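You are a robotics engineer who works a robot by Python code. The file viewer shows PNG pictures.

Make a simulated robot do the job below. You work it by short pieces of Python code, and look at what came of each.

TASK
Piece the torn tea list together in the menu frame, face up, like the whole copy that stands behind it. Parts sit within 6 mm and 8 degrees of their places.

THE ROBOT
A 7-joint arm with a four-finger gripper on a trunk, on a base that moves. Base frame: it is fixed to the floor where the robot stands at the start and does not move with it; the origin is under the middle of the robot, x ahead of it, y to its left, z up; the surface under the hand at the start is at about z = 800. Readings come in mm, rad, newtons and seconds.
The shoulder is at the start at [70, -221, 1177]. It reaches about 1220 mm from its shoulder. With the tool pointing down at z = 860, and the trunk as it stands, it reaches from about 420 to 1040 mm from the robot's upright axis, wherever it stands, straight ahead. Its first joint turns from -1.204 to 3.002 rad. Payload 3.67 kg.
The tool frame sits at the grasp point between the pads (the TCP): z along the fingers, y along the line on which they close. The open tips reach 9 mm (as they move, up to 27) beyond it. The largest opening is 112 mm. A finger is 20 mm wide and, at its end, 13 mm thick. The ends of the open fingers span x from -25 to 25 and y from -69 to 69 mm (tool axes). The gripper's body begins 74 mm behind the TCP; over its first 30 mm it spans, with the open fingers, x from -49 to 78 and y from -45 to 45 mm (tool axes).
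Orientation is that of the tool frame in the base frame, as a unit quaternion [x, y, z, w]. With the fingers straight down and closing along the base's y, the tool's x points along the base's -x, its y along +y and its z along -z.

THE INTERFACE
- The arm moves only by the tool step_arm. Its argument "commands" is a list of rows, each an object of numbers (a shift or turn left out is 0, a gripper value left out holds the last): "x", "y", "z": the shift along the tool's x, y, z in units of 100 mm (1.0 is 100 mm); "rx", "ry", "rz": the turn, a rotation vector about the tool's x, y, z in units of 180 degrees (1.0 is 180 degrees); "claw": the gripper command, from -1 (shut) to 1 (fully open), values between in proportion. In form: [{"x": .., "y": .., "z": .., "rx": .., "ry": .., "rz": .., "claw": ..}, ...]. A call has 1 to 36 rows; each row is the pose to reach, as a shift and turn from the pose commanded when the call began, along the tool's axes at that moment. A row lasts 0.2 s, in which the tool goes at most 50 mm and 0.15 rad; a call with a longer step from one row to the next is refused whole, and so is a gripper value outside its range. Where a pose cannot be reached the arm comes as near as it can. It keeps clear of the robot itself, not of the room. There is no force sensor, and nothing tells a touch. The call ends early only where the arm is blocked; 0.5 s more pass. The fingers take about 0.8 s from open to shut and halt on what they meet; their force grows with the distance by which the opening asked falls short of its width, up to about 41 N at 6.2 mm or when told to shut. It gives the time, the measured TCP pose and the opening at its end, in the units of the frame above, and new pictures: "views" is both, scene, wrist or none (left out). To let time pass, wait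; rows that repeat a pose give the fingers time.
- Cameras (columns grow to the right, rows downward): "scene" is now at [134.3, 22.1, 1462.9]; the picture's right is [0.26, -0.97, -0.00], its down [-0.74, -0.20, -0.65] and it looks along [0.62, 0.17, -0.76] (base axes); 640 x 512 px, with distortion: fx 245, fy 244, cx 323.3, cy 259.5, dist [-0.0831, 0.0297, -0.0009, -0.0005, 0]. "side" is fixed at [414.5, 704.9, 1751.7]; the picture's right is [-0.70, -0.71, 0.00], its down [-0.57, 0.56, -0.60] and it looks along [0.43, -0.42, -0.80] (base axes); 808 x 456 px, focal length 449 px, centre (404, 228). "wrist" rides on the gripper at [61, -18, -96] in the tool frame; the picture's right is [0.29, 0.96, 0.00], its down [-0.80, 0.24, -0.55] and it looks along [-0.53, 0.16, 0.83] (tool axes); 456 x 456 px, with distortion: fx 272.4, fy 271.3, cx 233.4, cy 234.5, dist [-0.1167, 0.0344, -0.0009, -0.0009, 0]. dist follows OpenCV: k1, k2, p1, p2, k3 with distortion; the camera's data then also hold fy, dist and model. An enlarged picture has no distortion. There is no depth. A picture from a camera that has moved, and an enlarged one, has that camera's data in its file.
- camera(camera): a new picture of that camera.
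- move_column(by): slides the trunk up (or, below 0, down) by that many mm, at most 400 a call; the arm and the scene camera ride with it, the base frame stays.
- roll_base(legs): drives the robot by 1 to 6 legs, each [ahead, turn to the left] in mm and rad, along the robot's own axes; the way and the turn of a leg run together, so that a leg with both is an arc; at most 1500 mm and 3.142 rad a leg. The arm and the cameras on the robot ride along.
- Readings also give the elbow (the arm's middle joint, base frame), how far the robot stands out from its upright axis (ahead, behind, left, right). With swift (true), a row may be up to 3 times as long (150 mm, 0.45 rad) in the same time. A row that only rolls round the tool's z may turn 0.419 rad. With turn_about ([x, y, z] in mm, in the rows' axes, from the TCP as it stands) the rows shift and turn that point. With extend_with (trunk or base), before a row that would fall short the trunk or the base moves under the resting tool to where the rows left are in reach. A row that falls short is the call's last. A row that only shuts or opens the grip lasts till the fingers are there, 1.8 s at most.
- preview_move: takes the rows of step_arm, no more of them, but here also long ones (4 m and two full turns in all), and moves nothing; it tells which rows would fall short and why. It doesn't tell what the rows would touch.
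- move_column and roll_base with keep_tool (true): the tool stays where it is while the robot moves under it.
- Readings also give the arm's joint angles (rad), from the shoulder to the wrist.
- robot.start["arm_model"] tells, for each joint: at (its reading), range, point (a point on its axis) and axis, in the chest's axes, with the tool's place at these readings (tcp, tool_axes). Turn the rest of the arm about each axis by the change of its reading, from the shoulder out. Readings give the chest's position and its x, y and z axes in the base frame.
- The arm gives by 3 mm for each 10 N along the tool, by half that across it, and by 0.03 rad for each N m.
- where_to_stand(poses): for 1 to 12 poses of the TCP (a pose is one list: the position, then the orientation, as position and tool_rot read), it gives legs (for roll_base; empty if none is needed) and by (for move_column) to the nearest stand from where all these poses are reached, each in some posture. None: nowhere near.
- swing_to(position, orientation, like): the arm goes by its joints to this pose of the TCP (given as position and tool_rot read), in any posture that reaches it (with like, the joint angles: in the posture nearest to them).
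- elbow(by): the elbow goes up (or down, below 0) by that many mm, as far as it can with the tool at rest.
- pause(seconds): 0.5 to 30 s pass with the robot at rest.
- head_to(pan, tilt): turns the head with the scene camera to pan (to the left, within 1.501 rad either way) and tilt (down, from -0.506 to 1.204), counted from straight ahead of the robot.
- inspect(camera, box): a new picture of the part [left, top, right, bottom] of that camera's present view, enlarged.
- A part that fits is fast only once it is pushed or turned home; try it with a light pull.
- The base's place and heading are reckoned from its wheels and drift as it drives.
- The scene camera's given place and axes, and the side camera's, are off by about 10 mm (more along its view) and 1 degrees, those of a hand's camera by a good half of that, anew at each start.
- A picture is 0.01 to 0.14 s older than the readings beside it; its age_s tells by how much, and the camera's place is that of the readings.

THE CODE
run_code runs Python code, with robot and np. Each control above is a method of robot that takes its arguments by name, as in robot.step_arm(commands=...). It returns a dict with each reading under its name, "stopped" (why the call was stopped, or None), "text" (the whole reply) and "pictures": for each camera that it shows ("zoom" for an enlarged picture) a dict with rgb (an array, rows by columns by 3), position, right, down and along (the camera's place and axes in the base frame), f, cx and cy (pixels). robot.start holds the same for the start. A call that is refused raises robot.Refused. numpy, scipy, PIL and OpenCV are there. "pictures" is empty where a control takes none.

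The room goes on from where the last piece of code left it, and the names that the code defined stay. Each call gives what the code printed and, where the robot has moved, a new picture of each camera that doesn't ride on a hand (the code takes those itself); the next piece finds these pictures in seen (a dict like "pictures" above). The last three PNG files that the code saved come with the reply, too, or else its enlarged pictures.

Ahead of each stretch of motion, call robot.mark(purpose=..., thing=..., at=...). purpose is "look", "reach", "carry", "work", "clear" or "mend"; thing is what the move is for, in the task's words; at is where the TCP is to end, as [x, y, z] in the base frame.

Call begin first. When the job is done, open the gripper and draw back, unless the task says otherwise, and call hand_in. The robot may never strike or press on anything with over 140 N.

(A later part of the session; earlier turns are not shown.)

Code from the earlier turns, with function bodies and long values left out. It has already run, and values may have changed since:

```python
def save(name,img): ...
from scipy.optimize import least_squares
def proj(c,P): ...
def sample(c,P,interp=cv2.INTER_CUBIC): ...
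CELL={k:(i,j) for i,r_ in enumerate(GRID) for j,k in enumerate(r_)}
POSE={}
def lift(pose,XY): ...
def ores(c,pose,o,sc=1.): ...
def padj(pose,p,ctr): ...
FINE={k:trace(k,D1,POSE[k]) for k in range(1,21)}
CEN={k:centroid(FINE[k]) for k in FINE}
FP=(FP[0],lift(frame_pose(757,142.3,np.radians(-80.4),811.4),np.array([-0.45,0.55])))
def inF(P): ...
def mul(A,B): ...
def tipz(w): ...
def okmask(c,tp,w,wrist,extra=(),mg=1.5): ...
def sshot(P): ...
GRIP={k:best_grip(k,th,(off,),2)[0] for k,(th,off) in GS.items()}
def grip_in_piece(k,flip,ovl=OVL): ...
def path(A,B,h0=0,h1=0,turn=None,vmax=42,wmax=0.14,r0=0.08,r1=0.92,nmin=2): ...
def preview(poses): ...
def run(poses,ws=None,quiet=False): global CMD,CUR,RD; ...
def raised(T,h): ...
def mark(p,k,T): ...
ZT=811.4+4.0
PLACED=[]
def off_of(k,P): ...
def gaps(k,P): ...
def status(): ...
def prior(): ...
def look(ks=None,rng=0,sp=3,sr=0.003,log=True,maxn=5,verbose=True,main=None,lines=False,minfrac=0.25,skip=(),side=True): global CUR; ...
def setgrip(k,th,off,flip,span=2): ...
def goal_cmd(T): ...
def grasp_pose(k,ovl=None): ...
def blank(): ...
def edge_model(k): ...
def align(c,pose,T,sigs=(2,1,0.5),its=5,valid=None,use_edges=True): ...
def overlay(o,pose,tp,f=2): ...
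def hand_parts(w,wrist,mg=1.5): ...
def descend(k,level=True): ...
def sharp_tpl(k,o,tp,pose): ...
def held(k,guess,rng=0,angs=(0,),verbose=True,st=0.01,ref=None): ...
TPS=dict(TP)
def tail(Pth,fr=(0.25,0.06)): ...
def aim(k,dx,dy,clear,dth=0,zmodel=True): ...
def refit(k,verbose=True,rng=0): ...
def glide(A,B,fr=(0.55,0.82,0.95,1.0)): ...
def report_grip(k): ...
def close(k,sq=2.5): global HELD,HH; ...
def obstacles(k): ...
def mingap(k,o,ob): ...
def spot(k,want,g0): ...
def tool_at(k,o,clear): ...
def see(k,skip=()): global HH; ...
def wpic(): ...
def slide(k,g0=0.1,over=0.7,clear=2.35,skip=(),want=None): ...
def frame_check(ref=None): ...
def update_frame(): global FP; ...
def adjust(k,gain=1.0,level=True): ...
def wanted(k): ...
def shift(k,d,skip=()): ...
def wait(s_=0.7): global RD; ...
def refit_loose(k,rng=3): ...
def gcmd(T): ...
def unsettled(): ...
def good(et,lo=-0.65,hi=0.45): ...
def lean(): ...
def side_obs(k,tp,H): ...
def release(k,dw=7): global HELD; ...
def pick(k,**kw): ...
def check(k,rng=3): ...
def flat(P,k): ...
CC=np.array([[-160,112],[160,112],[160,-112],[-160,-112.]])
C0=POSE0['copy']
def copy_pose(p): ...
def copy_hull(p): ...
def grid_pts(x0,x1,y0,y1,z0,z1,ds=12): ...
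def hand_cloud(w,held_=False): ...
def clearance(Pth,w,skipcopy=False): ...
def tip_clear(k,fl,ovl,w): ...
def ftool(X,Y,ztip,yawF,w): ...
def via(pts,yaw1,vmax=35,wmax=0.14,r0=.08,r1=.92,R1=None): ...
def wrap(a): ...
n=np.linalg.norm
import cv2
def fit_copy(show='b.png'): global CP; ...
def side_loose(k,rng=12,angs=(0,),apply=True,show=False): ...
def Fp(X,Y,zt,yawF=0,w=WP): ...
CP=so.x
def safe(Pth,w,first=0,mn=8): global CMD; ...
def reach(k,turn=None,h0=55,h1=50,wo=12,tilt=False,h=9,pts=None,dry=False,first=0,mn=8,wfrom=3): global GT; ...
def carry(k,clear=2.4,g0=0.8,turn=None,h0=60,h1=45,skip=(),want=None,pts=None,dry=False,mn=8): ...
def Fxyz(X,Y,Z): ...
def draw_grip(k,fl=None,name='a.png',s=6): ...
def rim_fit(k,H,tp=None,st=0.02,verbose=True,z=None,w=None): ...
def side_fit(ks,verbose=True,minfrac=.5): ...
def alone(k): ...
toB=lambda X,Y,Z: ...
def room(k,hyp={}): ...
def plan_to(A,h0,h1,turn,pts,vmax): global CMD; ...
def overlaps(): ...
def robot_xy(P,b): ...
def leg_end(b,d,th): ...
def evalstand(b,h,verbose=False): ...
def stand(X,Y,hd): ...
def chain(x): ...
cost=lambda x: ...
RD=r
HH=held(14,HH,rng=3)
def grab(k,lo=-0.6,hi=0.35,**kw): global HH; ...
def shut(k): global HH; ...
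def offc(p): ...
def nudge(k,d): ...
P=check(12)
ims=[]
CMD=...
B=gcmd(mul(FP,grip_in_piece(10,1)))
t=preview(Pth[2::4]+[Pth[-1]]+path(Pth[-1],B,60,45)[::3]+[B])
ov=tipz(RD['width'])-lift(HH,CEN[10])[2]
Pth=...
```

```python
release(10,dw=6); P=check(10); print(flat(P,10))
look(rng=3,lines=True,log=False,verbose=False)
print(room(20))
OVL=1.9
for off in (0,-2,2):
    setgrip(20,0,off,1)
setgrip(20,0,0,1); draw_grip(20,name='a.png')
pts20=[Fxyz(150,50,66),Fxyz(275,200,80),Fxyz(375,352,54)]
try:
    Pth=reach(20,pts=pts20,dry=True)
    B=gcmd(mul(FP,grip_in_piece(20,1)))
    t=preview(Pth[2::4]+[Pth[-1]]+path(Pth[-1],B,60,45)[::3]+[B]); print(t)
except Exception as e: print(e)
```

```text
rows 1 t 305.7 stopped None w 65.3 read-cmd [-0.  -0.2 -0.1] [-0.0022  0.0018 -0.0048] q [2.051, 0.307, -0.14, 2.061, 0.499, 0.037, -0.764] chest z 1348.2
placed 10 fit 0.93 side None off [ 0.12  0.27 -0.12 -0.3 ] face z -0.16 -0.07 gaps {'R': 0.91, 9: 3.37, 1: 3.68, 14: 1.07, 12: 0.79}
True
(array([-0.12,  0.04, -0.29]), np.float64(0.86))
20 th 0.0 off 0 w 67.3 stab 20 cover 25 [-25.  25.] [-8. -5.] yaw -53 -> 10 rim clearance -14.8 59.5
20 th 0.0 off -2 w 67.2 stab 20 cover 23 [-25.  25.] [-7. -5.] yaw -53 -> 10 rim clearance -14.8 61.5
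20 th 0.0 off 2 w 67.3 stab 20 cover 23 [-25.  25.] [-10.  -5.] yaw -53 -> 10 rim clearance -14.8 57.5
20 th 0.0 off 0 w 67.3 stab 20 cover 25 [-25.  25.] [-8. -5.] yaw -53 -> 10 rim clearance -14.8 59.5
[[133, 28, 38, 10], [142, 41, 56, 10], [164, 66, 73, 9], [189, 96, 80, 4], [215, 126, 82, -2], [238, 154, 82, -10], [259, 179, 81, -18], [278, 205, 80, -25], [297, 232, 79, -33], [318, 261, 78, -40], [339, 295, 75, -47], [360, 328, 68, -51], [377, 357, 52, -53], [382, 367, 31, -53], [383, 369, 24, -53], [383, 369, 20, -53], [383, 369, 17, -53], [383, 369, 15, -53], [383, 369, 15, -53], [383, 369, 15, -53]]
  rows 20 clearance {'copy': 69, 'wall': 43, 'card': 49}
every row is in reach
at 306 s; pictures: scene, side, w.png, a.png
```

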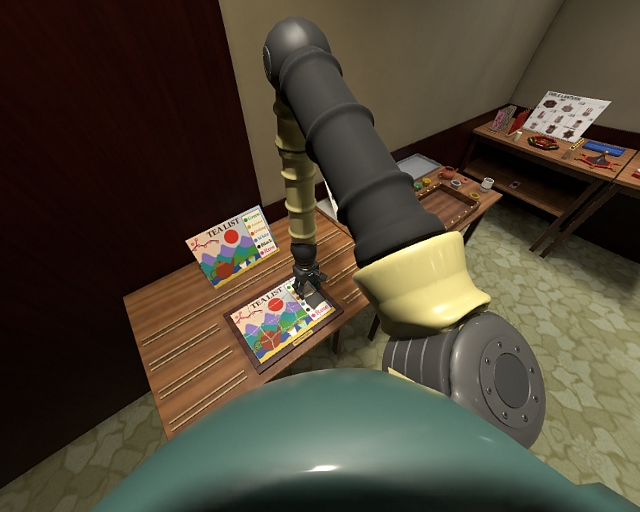

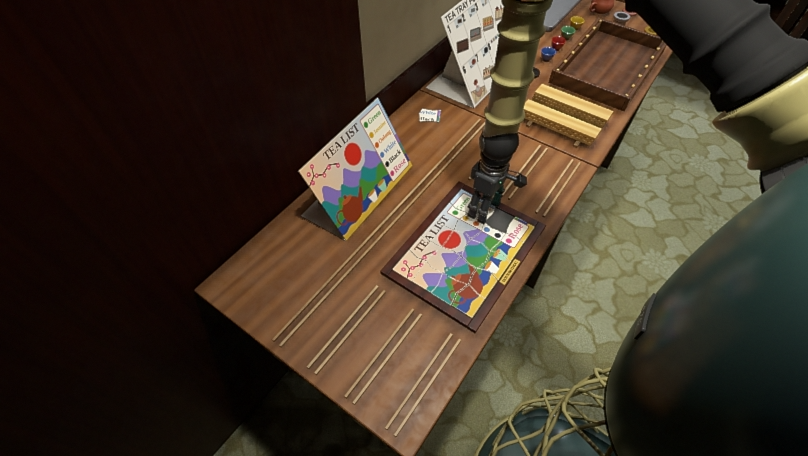

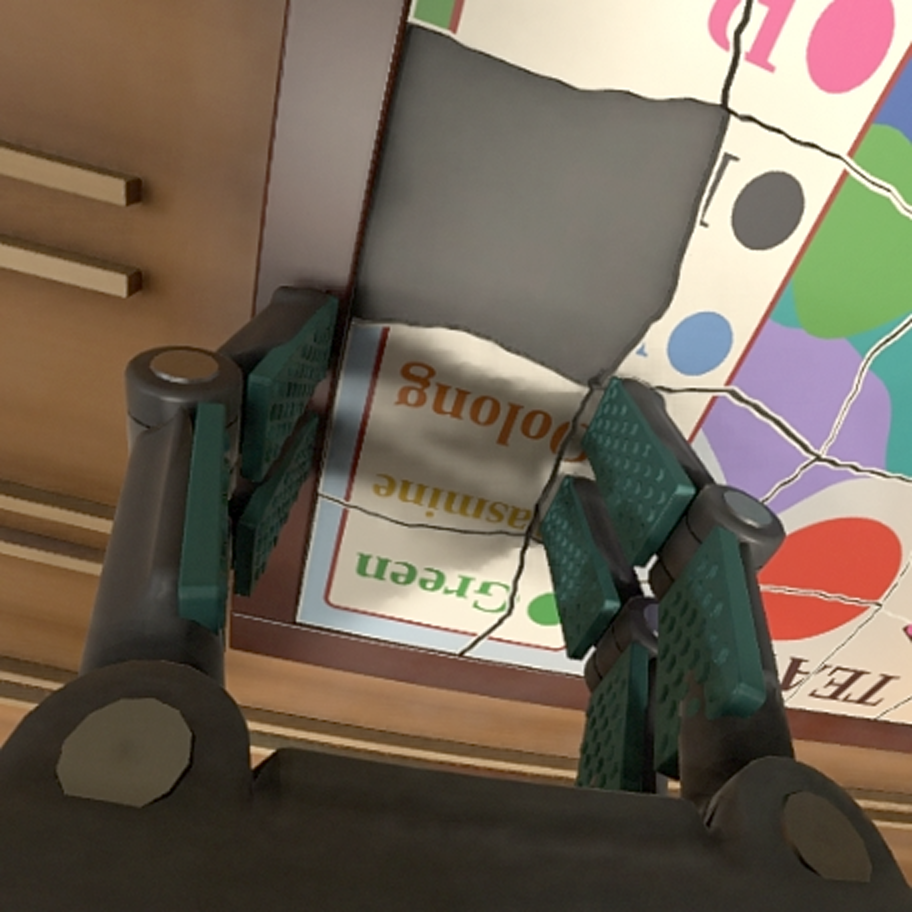

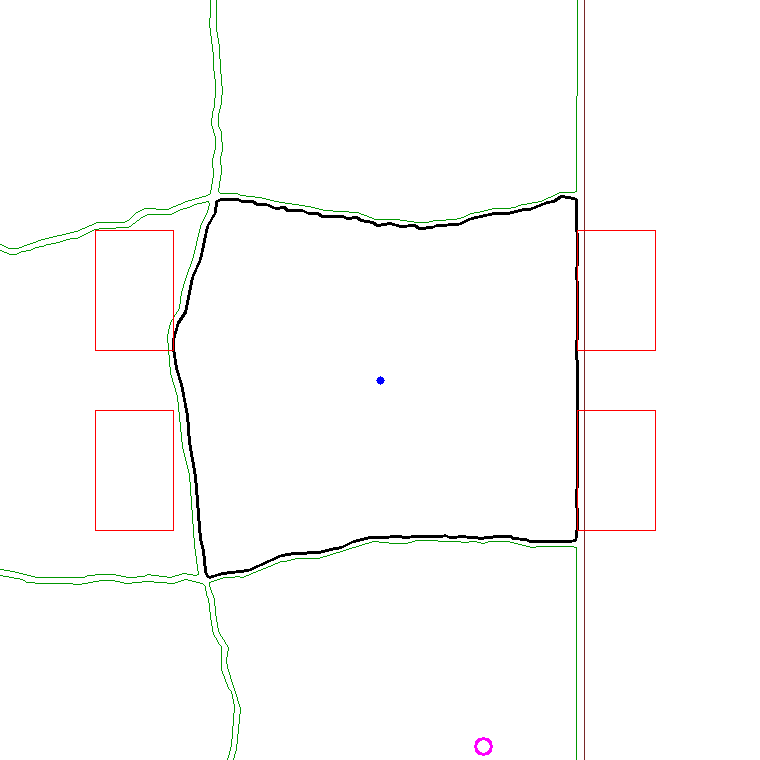

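```python
OVL=2.2; setgrip(20,0,3,1)
grab(20,pts=pts20,lo=-1.0,hi=0.55)
```

```text
20 th 0.0 off 3 w 67.3 stab 20 cover 22 [-25.  24.] [-11.  -5.] yaw -53 -> 10 rim clearance -14.8 56.5
  rows 20 clearance {'copy': 70, 'wall': 44, 'card': 52}
rows 20 t 309.9 stopped None w 79.2 read-cmd [-1.5 -0.8 -1.2] [ 0.0045  0.0001 -0.0014] q [1.543, 0.305, -0.557, 0.73, 0.723, -0.951, 0.389] chest z 1348.4
look [(20, 0.92, 1.0, 1.1)] []
  corr [ 0.24  0.84 -0.64] sd [0.08 0.08 0.14] off cmd [-1.88 -0.27 -0.64] [ 0.0036  0.0004 -0.0003]
  to grip, tool axes [-0.28  0.46  0.37] rot [-0.0014 -0.0009  0.0003]
look [(20, 0.92, 1.0, 1.1)] []
  corr [-0.02 -0.13 -0.71] sd [0.08 0.08 0.14] off cmd [-1.9  -0.4  -0.71] [ 0.0035  0.0004 -0.0004]
  to grip, tool axes [-0.19  0.55  0.3 ] rot [-0.0012 -0.0009  0.0003]
('lean', array([ 0.0005, -0.0006]), 'chest', [186.4, 267.2, 1348.4])
piece alone [ 0.021 -0.002 -0.041 -0.003 -0.    -0.001] in hand [-3.24 -0.24 21.8 ] [0.004  0.0018] overlap 1.86
  before [-3.23 -0.26 21.76] [ 0.0015 -0.    ]
rows 1 t 311.3 stopped None w 66.7 read-cmd [-1.8 -1.1 -0.9] [ 0.0045  0.0001 -0.0014] q [1.543, 0.305, -0.557, 0.73, 0.723, -0.951, 0.389] chest z 1348.4
held 20 fit 0.95 res 0.3 edges 114/0.07 centre [-2.22 -0.73 22.16] normal [0.0012 0.    ] y -33.72 33.69 w/2 33.35 overlap 1.64 1.62 turn 0.47
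held 20 fit 0.90 res 1.0 edges 114/0.07 centre [-2.24 -0.71 22.23] normal [0.0047 0.0011] y -33.72 33.7 w/2 33.35 overlap 1.66 1.52 turn 0.04
  finger (side,x): gap, overlap range [(-1.0, -25.0, -0.37, 1.58, 1.68), (-1.0, 5.0, -0.14, 1.45, 1.54), (1.0, -25.0, -0.35, 1.51, 1.54), (1.0, 5.0, 1.95, 1.45, 1.47)]
at 311 s; pictures: scene, side, tips.png
```

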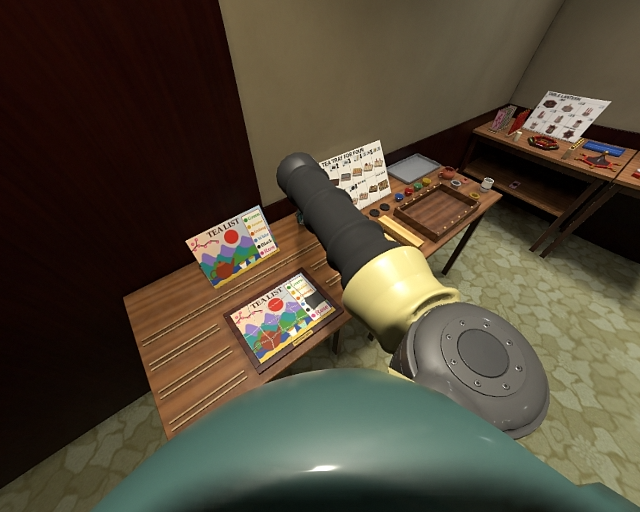

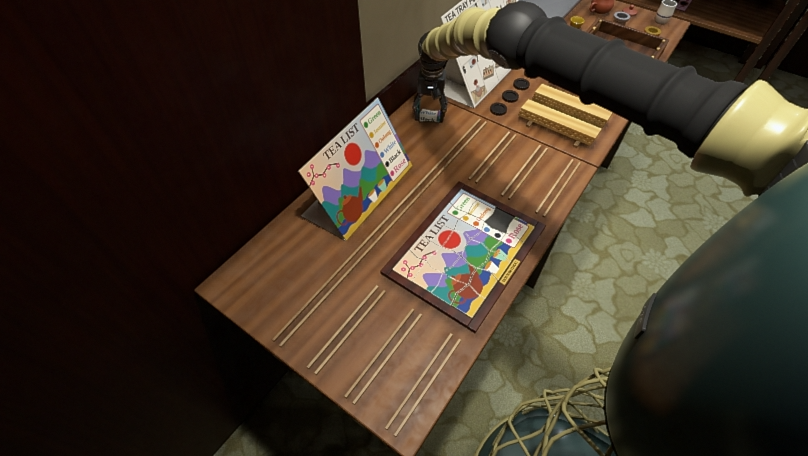

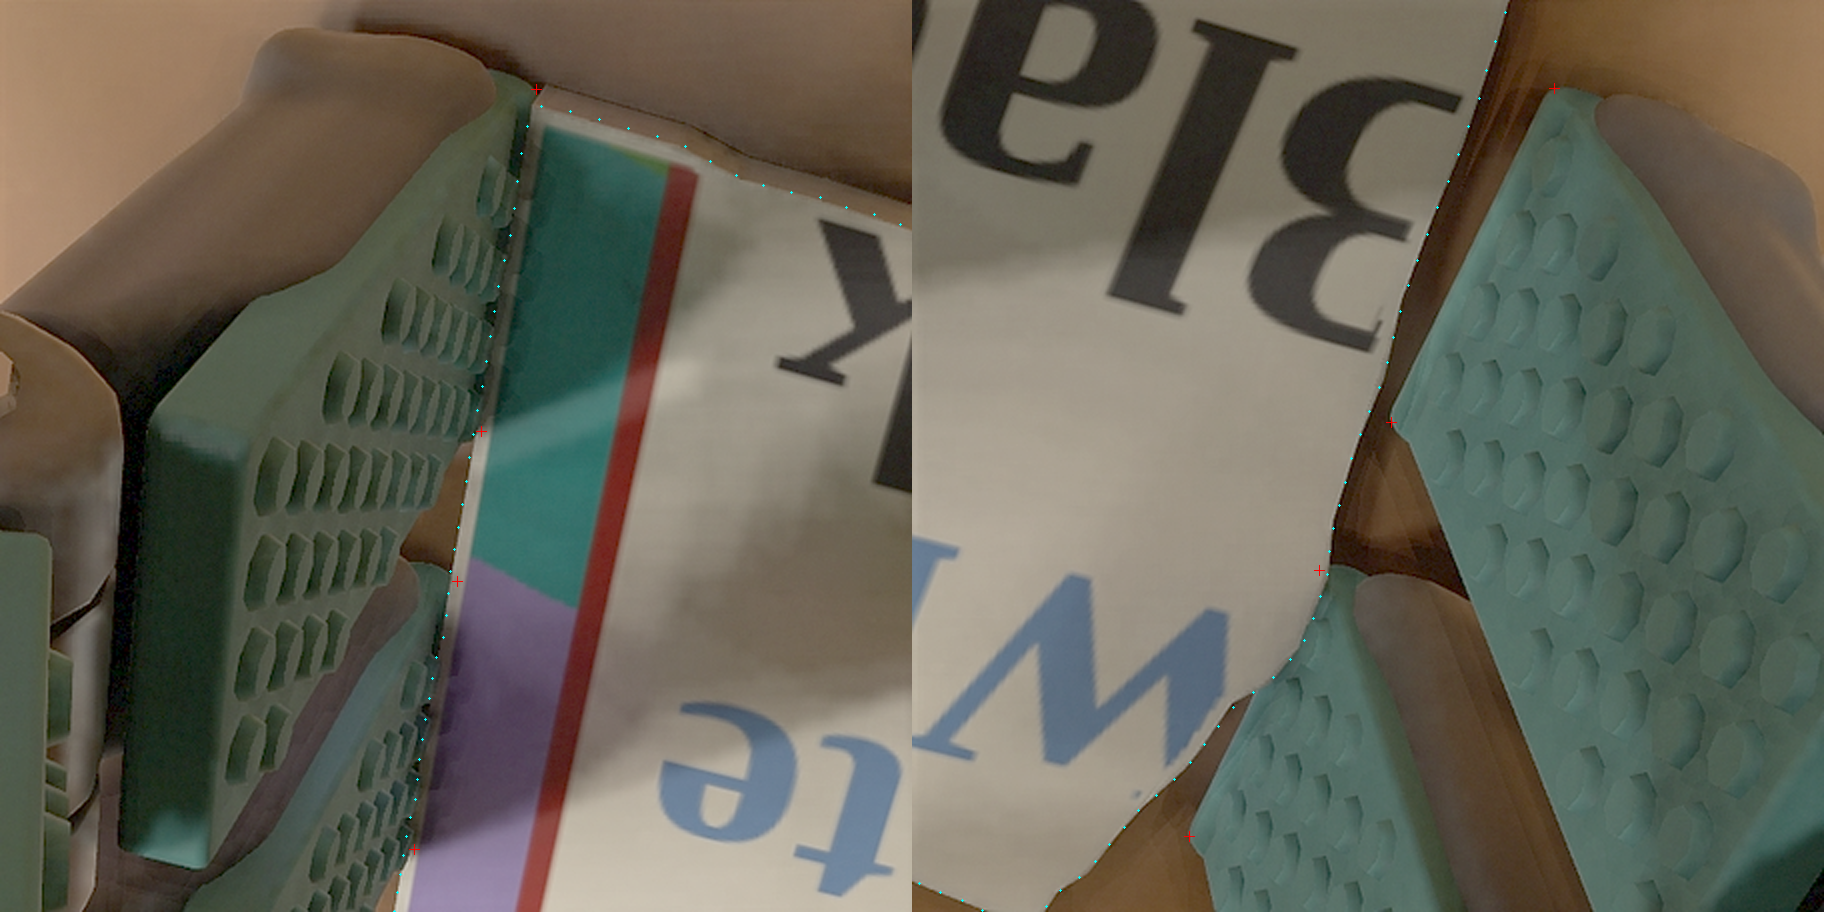

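```python
update_frame(); side_fit([10,14,1,5,18,12]); ro,rg_=room(20); print(ro,rg_)
Pth=carry(20,clear=3.4,g0=rg_-0.03,want=ro[:2],dry=True,mn=20)
mark('carry',20,Pth[-1]); run(Pth); wait(0.8); see(20); overlaps(); wpic()
```

```text
frame shift [-0.57  0.25] turn -0.003 edges 7
  side 10 [ 0.1   0.25 -0.28] -> [ 0.16  0.23 -0.3 ] res 0.6 fit 0.99 frac 1.0
  side 14 [-0.37  0.11  1.17] -> [-0.36  0.11  1.17] res 2.2 fit 0.98 frac 1.0
  side 1 [-1.04 -0.24  0.51] -> [-1.04 -0.25  0.5 ] res 3.5 fit 0.99 frac 1.0
  side 5 [ 0.69 -0.21 -0.56] -> [ 0.69 -0.2  -0.56] res 4.0 fit 0.99 frac 1.0
  side 18 [ 0.39  0.18 -0.01] -> [ 0.4   0.18 -0.  ] res 1.2 fit 0.99 frac 1.0
  side 12 [ 0.22  0.34 -0.45] -> [ 0.22  0.34 -0.46] res 1.4 fit 0.98 frac 1.0
[-0.03  0.   -0.26] 0.84
  target [ 0.07 -0.01 -0.1 ] gap 0.81
[[379, 366, 22, -53], [369, 350, 35, -52], [350, 320, 46, -48], [329, 287, 54, -43], [308, 255, 59, -37], [287, 222, 63, -31], [266, 189, 65, -25], [245, 156, 67, -19], [223, 123, 68, -13], [202, 89, 67, -6], [181, 56, 65, -1], [160, 23, 62, 5], [140, -7, 55, 9], [129, -26, 46, 10], [127, -29, 40, 10], [127, -29, 36, 10], [127, -29, 33, 10], [127, -29, 31, 10], [127, -29, 31, 10], [127, -29, 31, 10]]
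  rows 20 clearance {'copy': 68, 'wall': 45, 'card': 52}
rows 20 t 315.6 stopped None w 66.7 read-cmd [-1.5  0.5  0.8] [ 0.0056  0.0045 -0.0025] q [2.059, 0.382, -0.124, 2.168, 0.414, 0.154, -0.74] chest z 1348.0
held 20 fit 0.86 res 0.9 edges 97/0.09 centre [-2.28 -0.69 22.32] normal [0.001  0.0013] y -33.7 33.72 w/2 33.35 overlap 1.51 1.41 turn -0.01
  side not usable None
look [(5, 0.98, 0.94, 4.0), (18, 0.98, 0.98, 4.3), (10, 0.98, 0.72, 1.4), (6, 1.0, 0.53, 3.7), (12, 0.98, 0.6, 1.5)] [('Rout', 12, -0.18), ('Bout', 3, 0.13)]
  corr [-0.14  1.13  0.71] sd [0.03 0.03 0.04] off cmd [-1.86  0.78  0.71] [ 0.006   0.004  -0.0018]
  piece off [-0.11 -0.58  5.05 -0.2 ] gaps {'R': 1.21, 1: 1.63, 5: 0.21, 14: 2.76, 18: 0.7, 10: 1.31} tips above faces 3.32 3.9 bottom 0.81 1.27
  finger (side,x): gap, overlap range [(-1.0, -25.0, -0.35, 1.5, 1.52), (-1.0, 5.0, -0.12, 1.47, 1.49), (1.0, -25.0, -0.37, 1.41, 1.41), (1.0, 5.0, 1.93, 1.4, 1.4)]
at 316 s; pictures: scene, side, w.png
```

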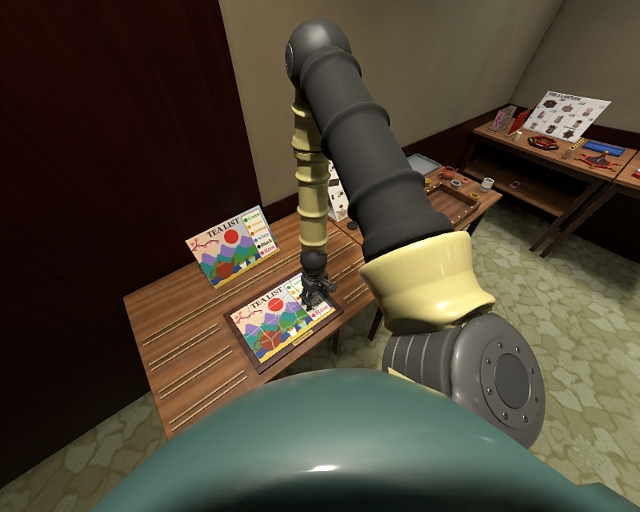

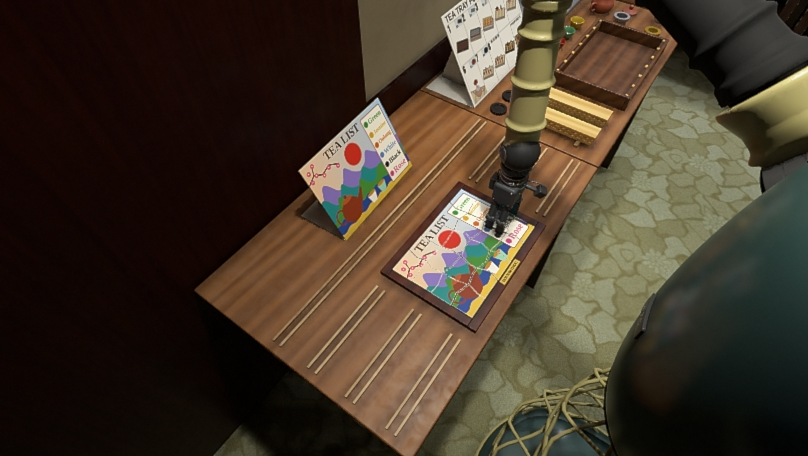

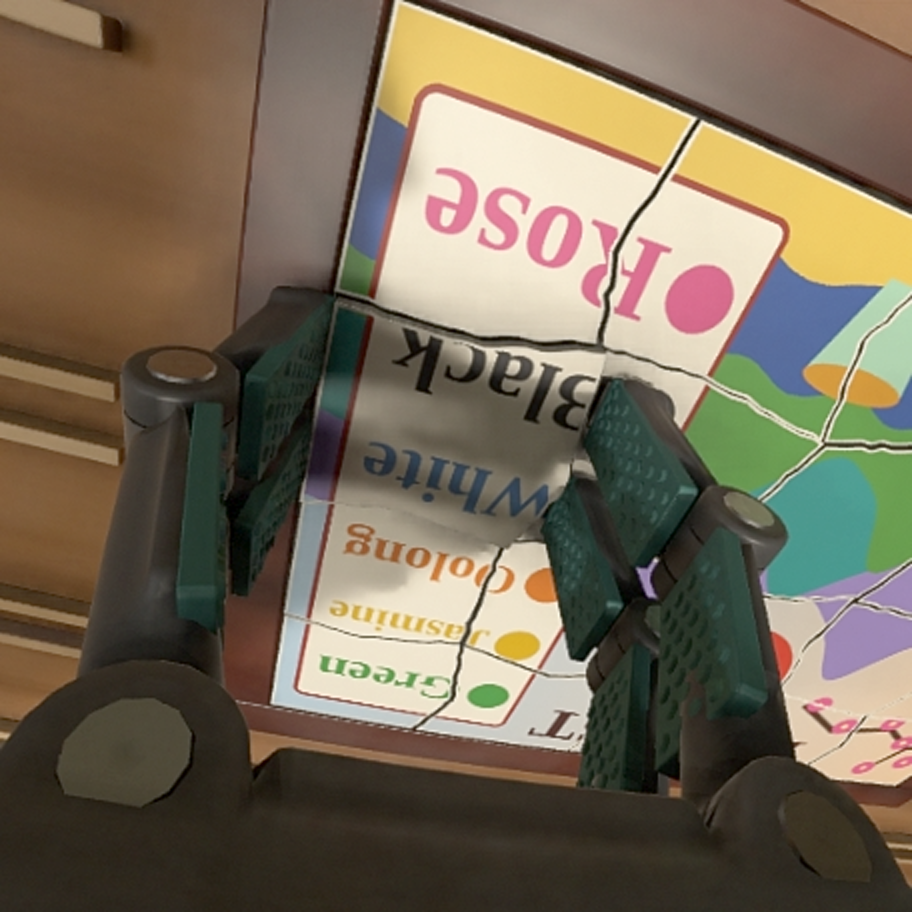

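```python
release(20,dw=6); P=check(20); print(flat(P,20))
```

```text
rows 1 t 317.0 stopped None w 72.4 read-cmd [-0.5  0.7  0.9] [ 0.0056  0.0045 -0.0025] q [2.063, 0.382, -0.126, 2.168, 0.412, 0.15, -0.74] chest z 1348.0
placed 20 fit 0.86 side None off [ 0.37 -0.23  0.06  0.08] face z -0.05 0.16 gaps {'R': 0.77, 1: 2.19, 5: 0.55, 14: 2.76, 18: 1.24, 10: 0.95}
True
at 317 s; pictures: scene, side, w.png
```

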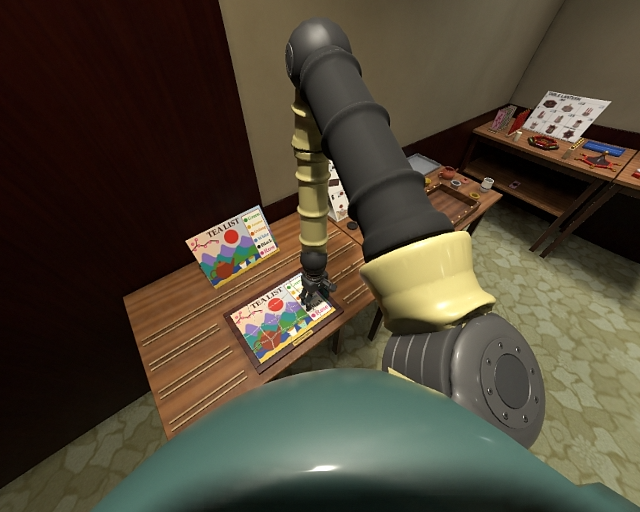

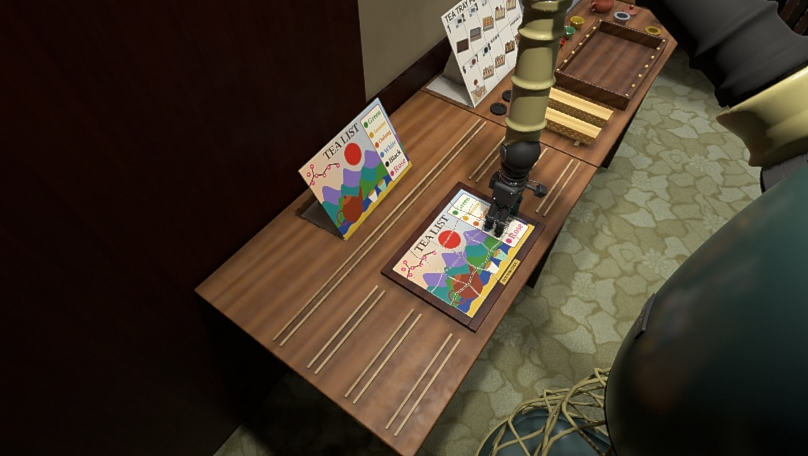

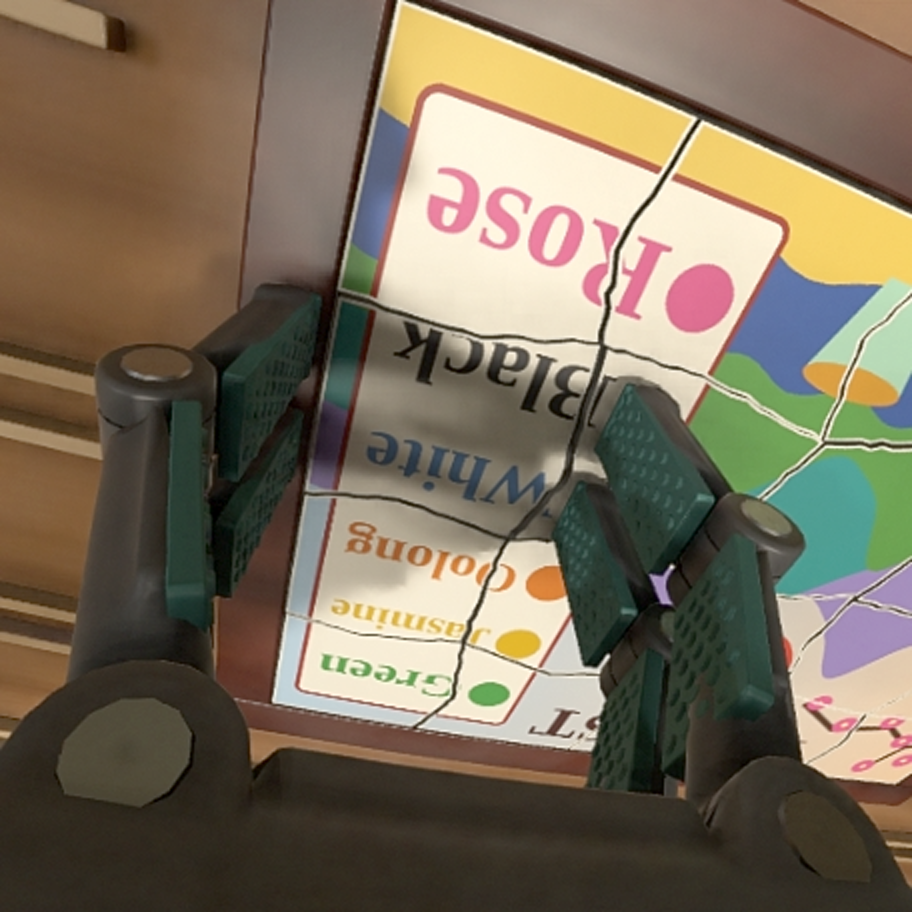

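```python
Hv=(CMD[0],Fxyz(255,-120,190))
Pth=path(CMD,Hv,80,0); safe(Pth,112)
robot.mark(purpose='clear',thing='tea list in the menu frame',at=[float(x) for x in Hv[1]])
run(Pth,[None]*2+[112]*(len(Pth)-2)); CUR=prior()
update_frame(); side_fit(PLACED,verbose=False)
worst=0
for k in sorted(PLACED,key=lambda k:CELL[k]):
    z=sshot(lift(POSE[k],FINE[k])); z['ok']=okmask(z,CUR,RD['width'],False,mg=4); o=align(z,POSE[k],TPS[k],sigs=(1.5,.5),use_edges=False)
    so=least_squares(lambda p:ores(z,padj(POSE[k],p,CEN[k]),o),np.zeros(6),x_scale=[1,1,1,.02,.02,.02]); of=off_of(k,POSE[k])
    print(CELL[k],k,'off',of[[0,1,3]].round(1),'fit',round(o['fit'],2),'tilt deg',np.degrees(n(so.x[3:5])).round(2),'dz',so.x[2].round(1))
z=sshot(lift(FP,np.array([[-170,-122],[170,-122],[170,122],[-170,122.]])))
Xg,Yg=np.meshgrid(np.arange(-190,190,.3),np.arange(140,-140,-.3)); A_=sample(z,lift((FP[0],np.r_[FP[1][:2],ZT]),np.dstack([Xg,Yg])),cv2.INTER_CUBIC); save('a.png',A_)
z=sshot(lift(copy_pose(CP),CC)); I=np.ascontiguousarray(z['rgb']).copy()
for u in proj(z,lift(copy_pose(CP),CC)): cv2.circle(I,tuple(int(round(x)) for x in u),4,(255,0,0),1)
for u in proj(z,lift(C0,CC)): cv2.circle(I,tuple(int(round(x)) for x in u),4,(0,255,0),1)
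save('b.png',I); print(CP,RD['width'])
```

```text
rows 9 clearance {'copy': 276, 'wall': 458, 'card': 1000000000}
rows 9 t 319.2 stopped None w 112.0 read-cmd [ 0.7 -1.2  1.3] [ 0.0036  0.0044 -0.0025] q [2.519, 0.461, -0.562, 2.365, 0.223, -0.024, -0.871] chest z 1348.0
  frame shift [-0.57  0.24] turn -0.008 edges 7
(0, 0) 7 off [-1.5  0.8  0.1] fit 0.99 tilt deg 0.06 dz -1.3
(0, 1) 3 off [-0.5  0.9 -0. ] fit 0.99 tilt deg 0.12 dz -0.6
(0, 2) 2 off [-0.6  0.2  0.1] fit 1.0 tilt deg 0.12 dz -0.7
(0, 3) 9 off [-0.8  0.7  0.2] fit 0.97 tilt deg 0.04 dz -1.7
(0, 4) 12 off [ 0.2  0.4 -0.4] fit 0.98 tilt deg 0.14 dz 0.0
(1, 0) 15 off [-0.3  1.5  0.8] fit 1.0 tilt deg 0.63 dz 3.7
(1, 1) 13 off [-0.9  2.3  0.3] fit 1.0 tilt deg 0.37 dz 4.1
(1, 2) 11 off [-0.4  0.3  0.5] fit 1.0 tilt deg 0.44 dz 2.1
(1, 3) 14 off [-0.4  0.1  1.2] fit 0.98 tilt deg 0.23 dz 2.4
(1, 4) 10 off [ 0.1  0.3 -0.3] fit 1.0 tilt deg 0.1 dz -0.0
(2, 0) 8 off [-0.8  2.5  0.3] fit 1.0 tilt deg 0.22 dz -4.3
(2, 1) 4 off [-1.3  1.9  0.3] fit 1.0 tilt deg 0.31 dz -0.4
(2, 2) 6 off [-0.9  0.2 -0.3] fit 1.0 tilt deg 0.09 dz -3.5
(2, 3) 1 off [-1.  -0.2  0.5] fit 0.99 tilt deg 0.15 dz -2.3
(2, 4) 20 off [ 0.3 -0.2  0. ] fit 0.97 tilt deg 0.03 dz -0.2
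(3, 0) 17 off [0.6 0.9 0.1] fit 1.0 tilt deg 0.11 dz 1.1
(3, 1) 16 off [ 0.4  0.7 -0.1] fit 0.99 tilt deg 0.51 dz 4.3
(3, 2) 19 off [ 0.3 -0.2 -0.1] fit 0.99 tilt deg 0.38 dz -0.4
(3, 3) 18 off [ 0.4  0.2 -0. ] fit 0.99 tilt deg 0.2 dz 0.6
(3, 4) 5 off [ 0.7 -0.2 -0.6] fit 0.99 tilt deg 0.22 dz -1.4
[ 5.31866866 -0.39348766  2.22030484] 112.0
at 319 s; pictures: scene, side, a.png, b.png
```

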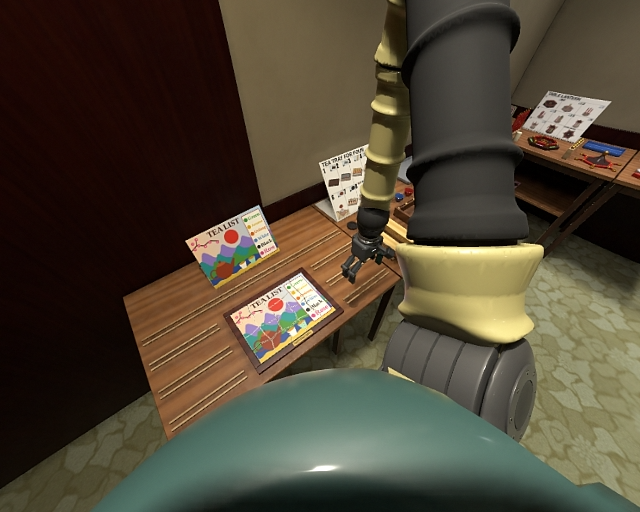

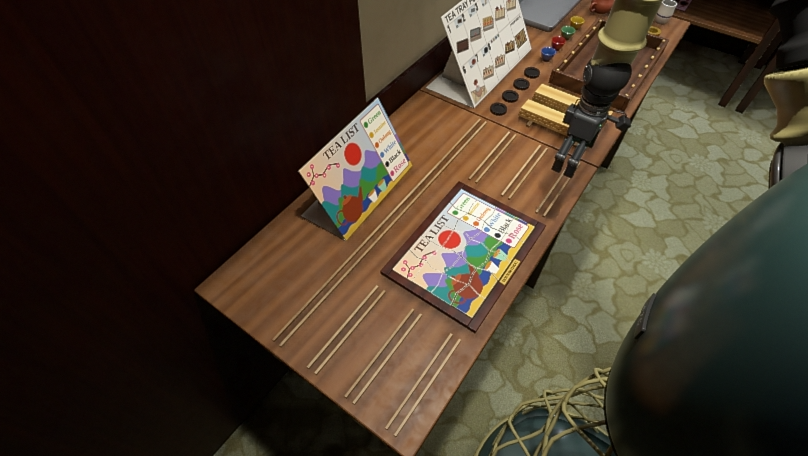

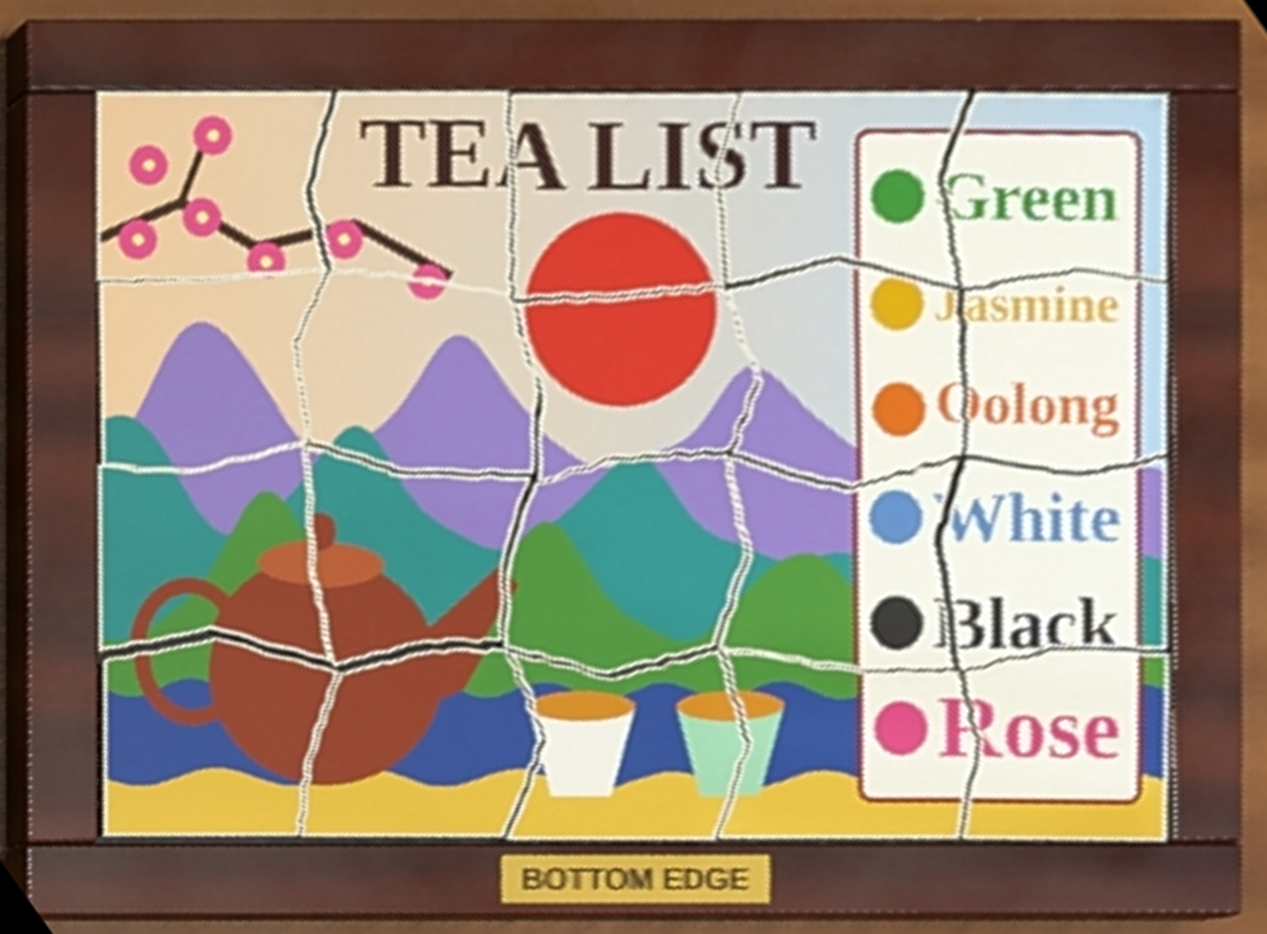

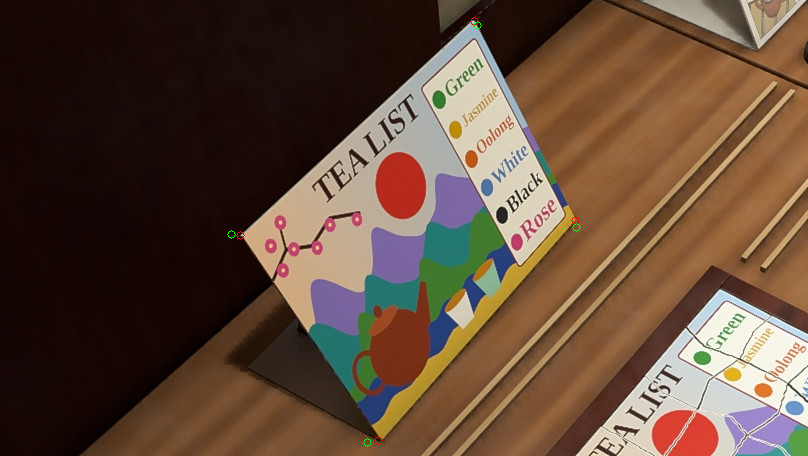

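Request:
hand_in()

```text
Handed in.
```

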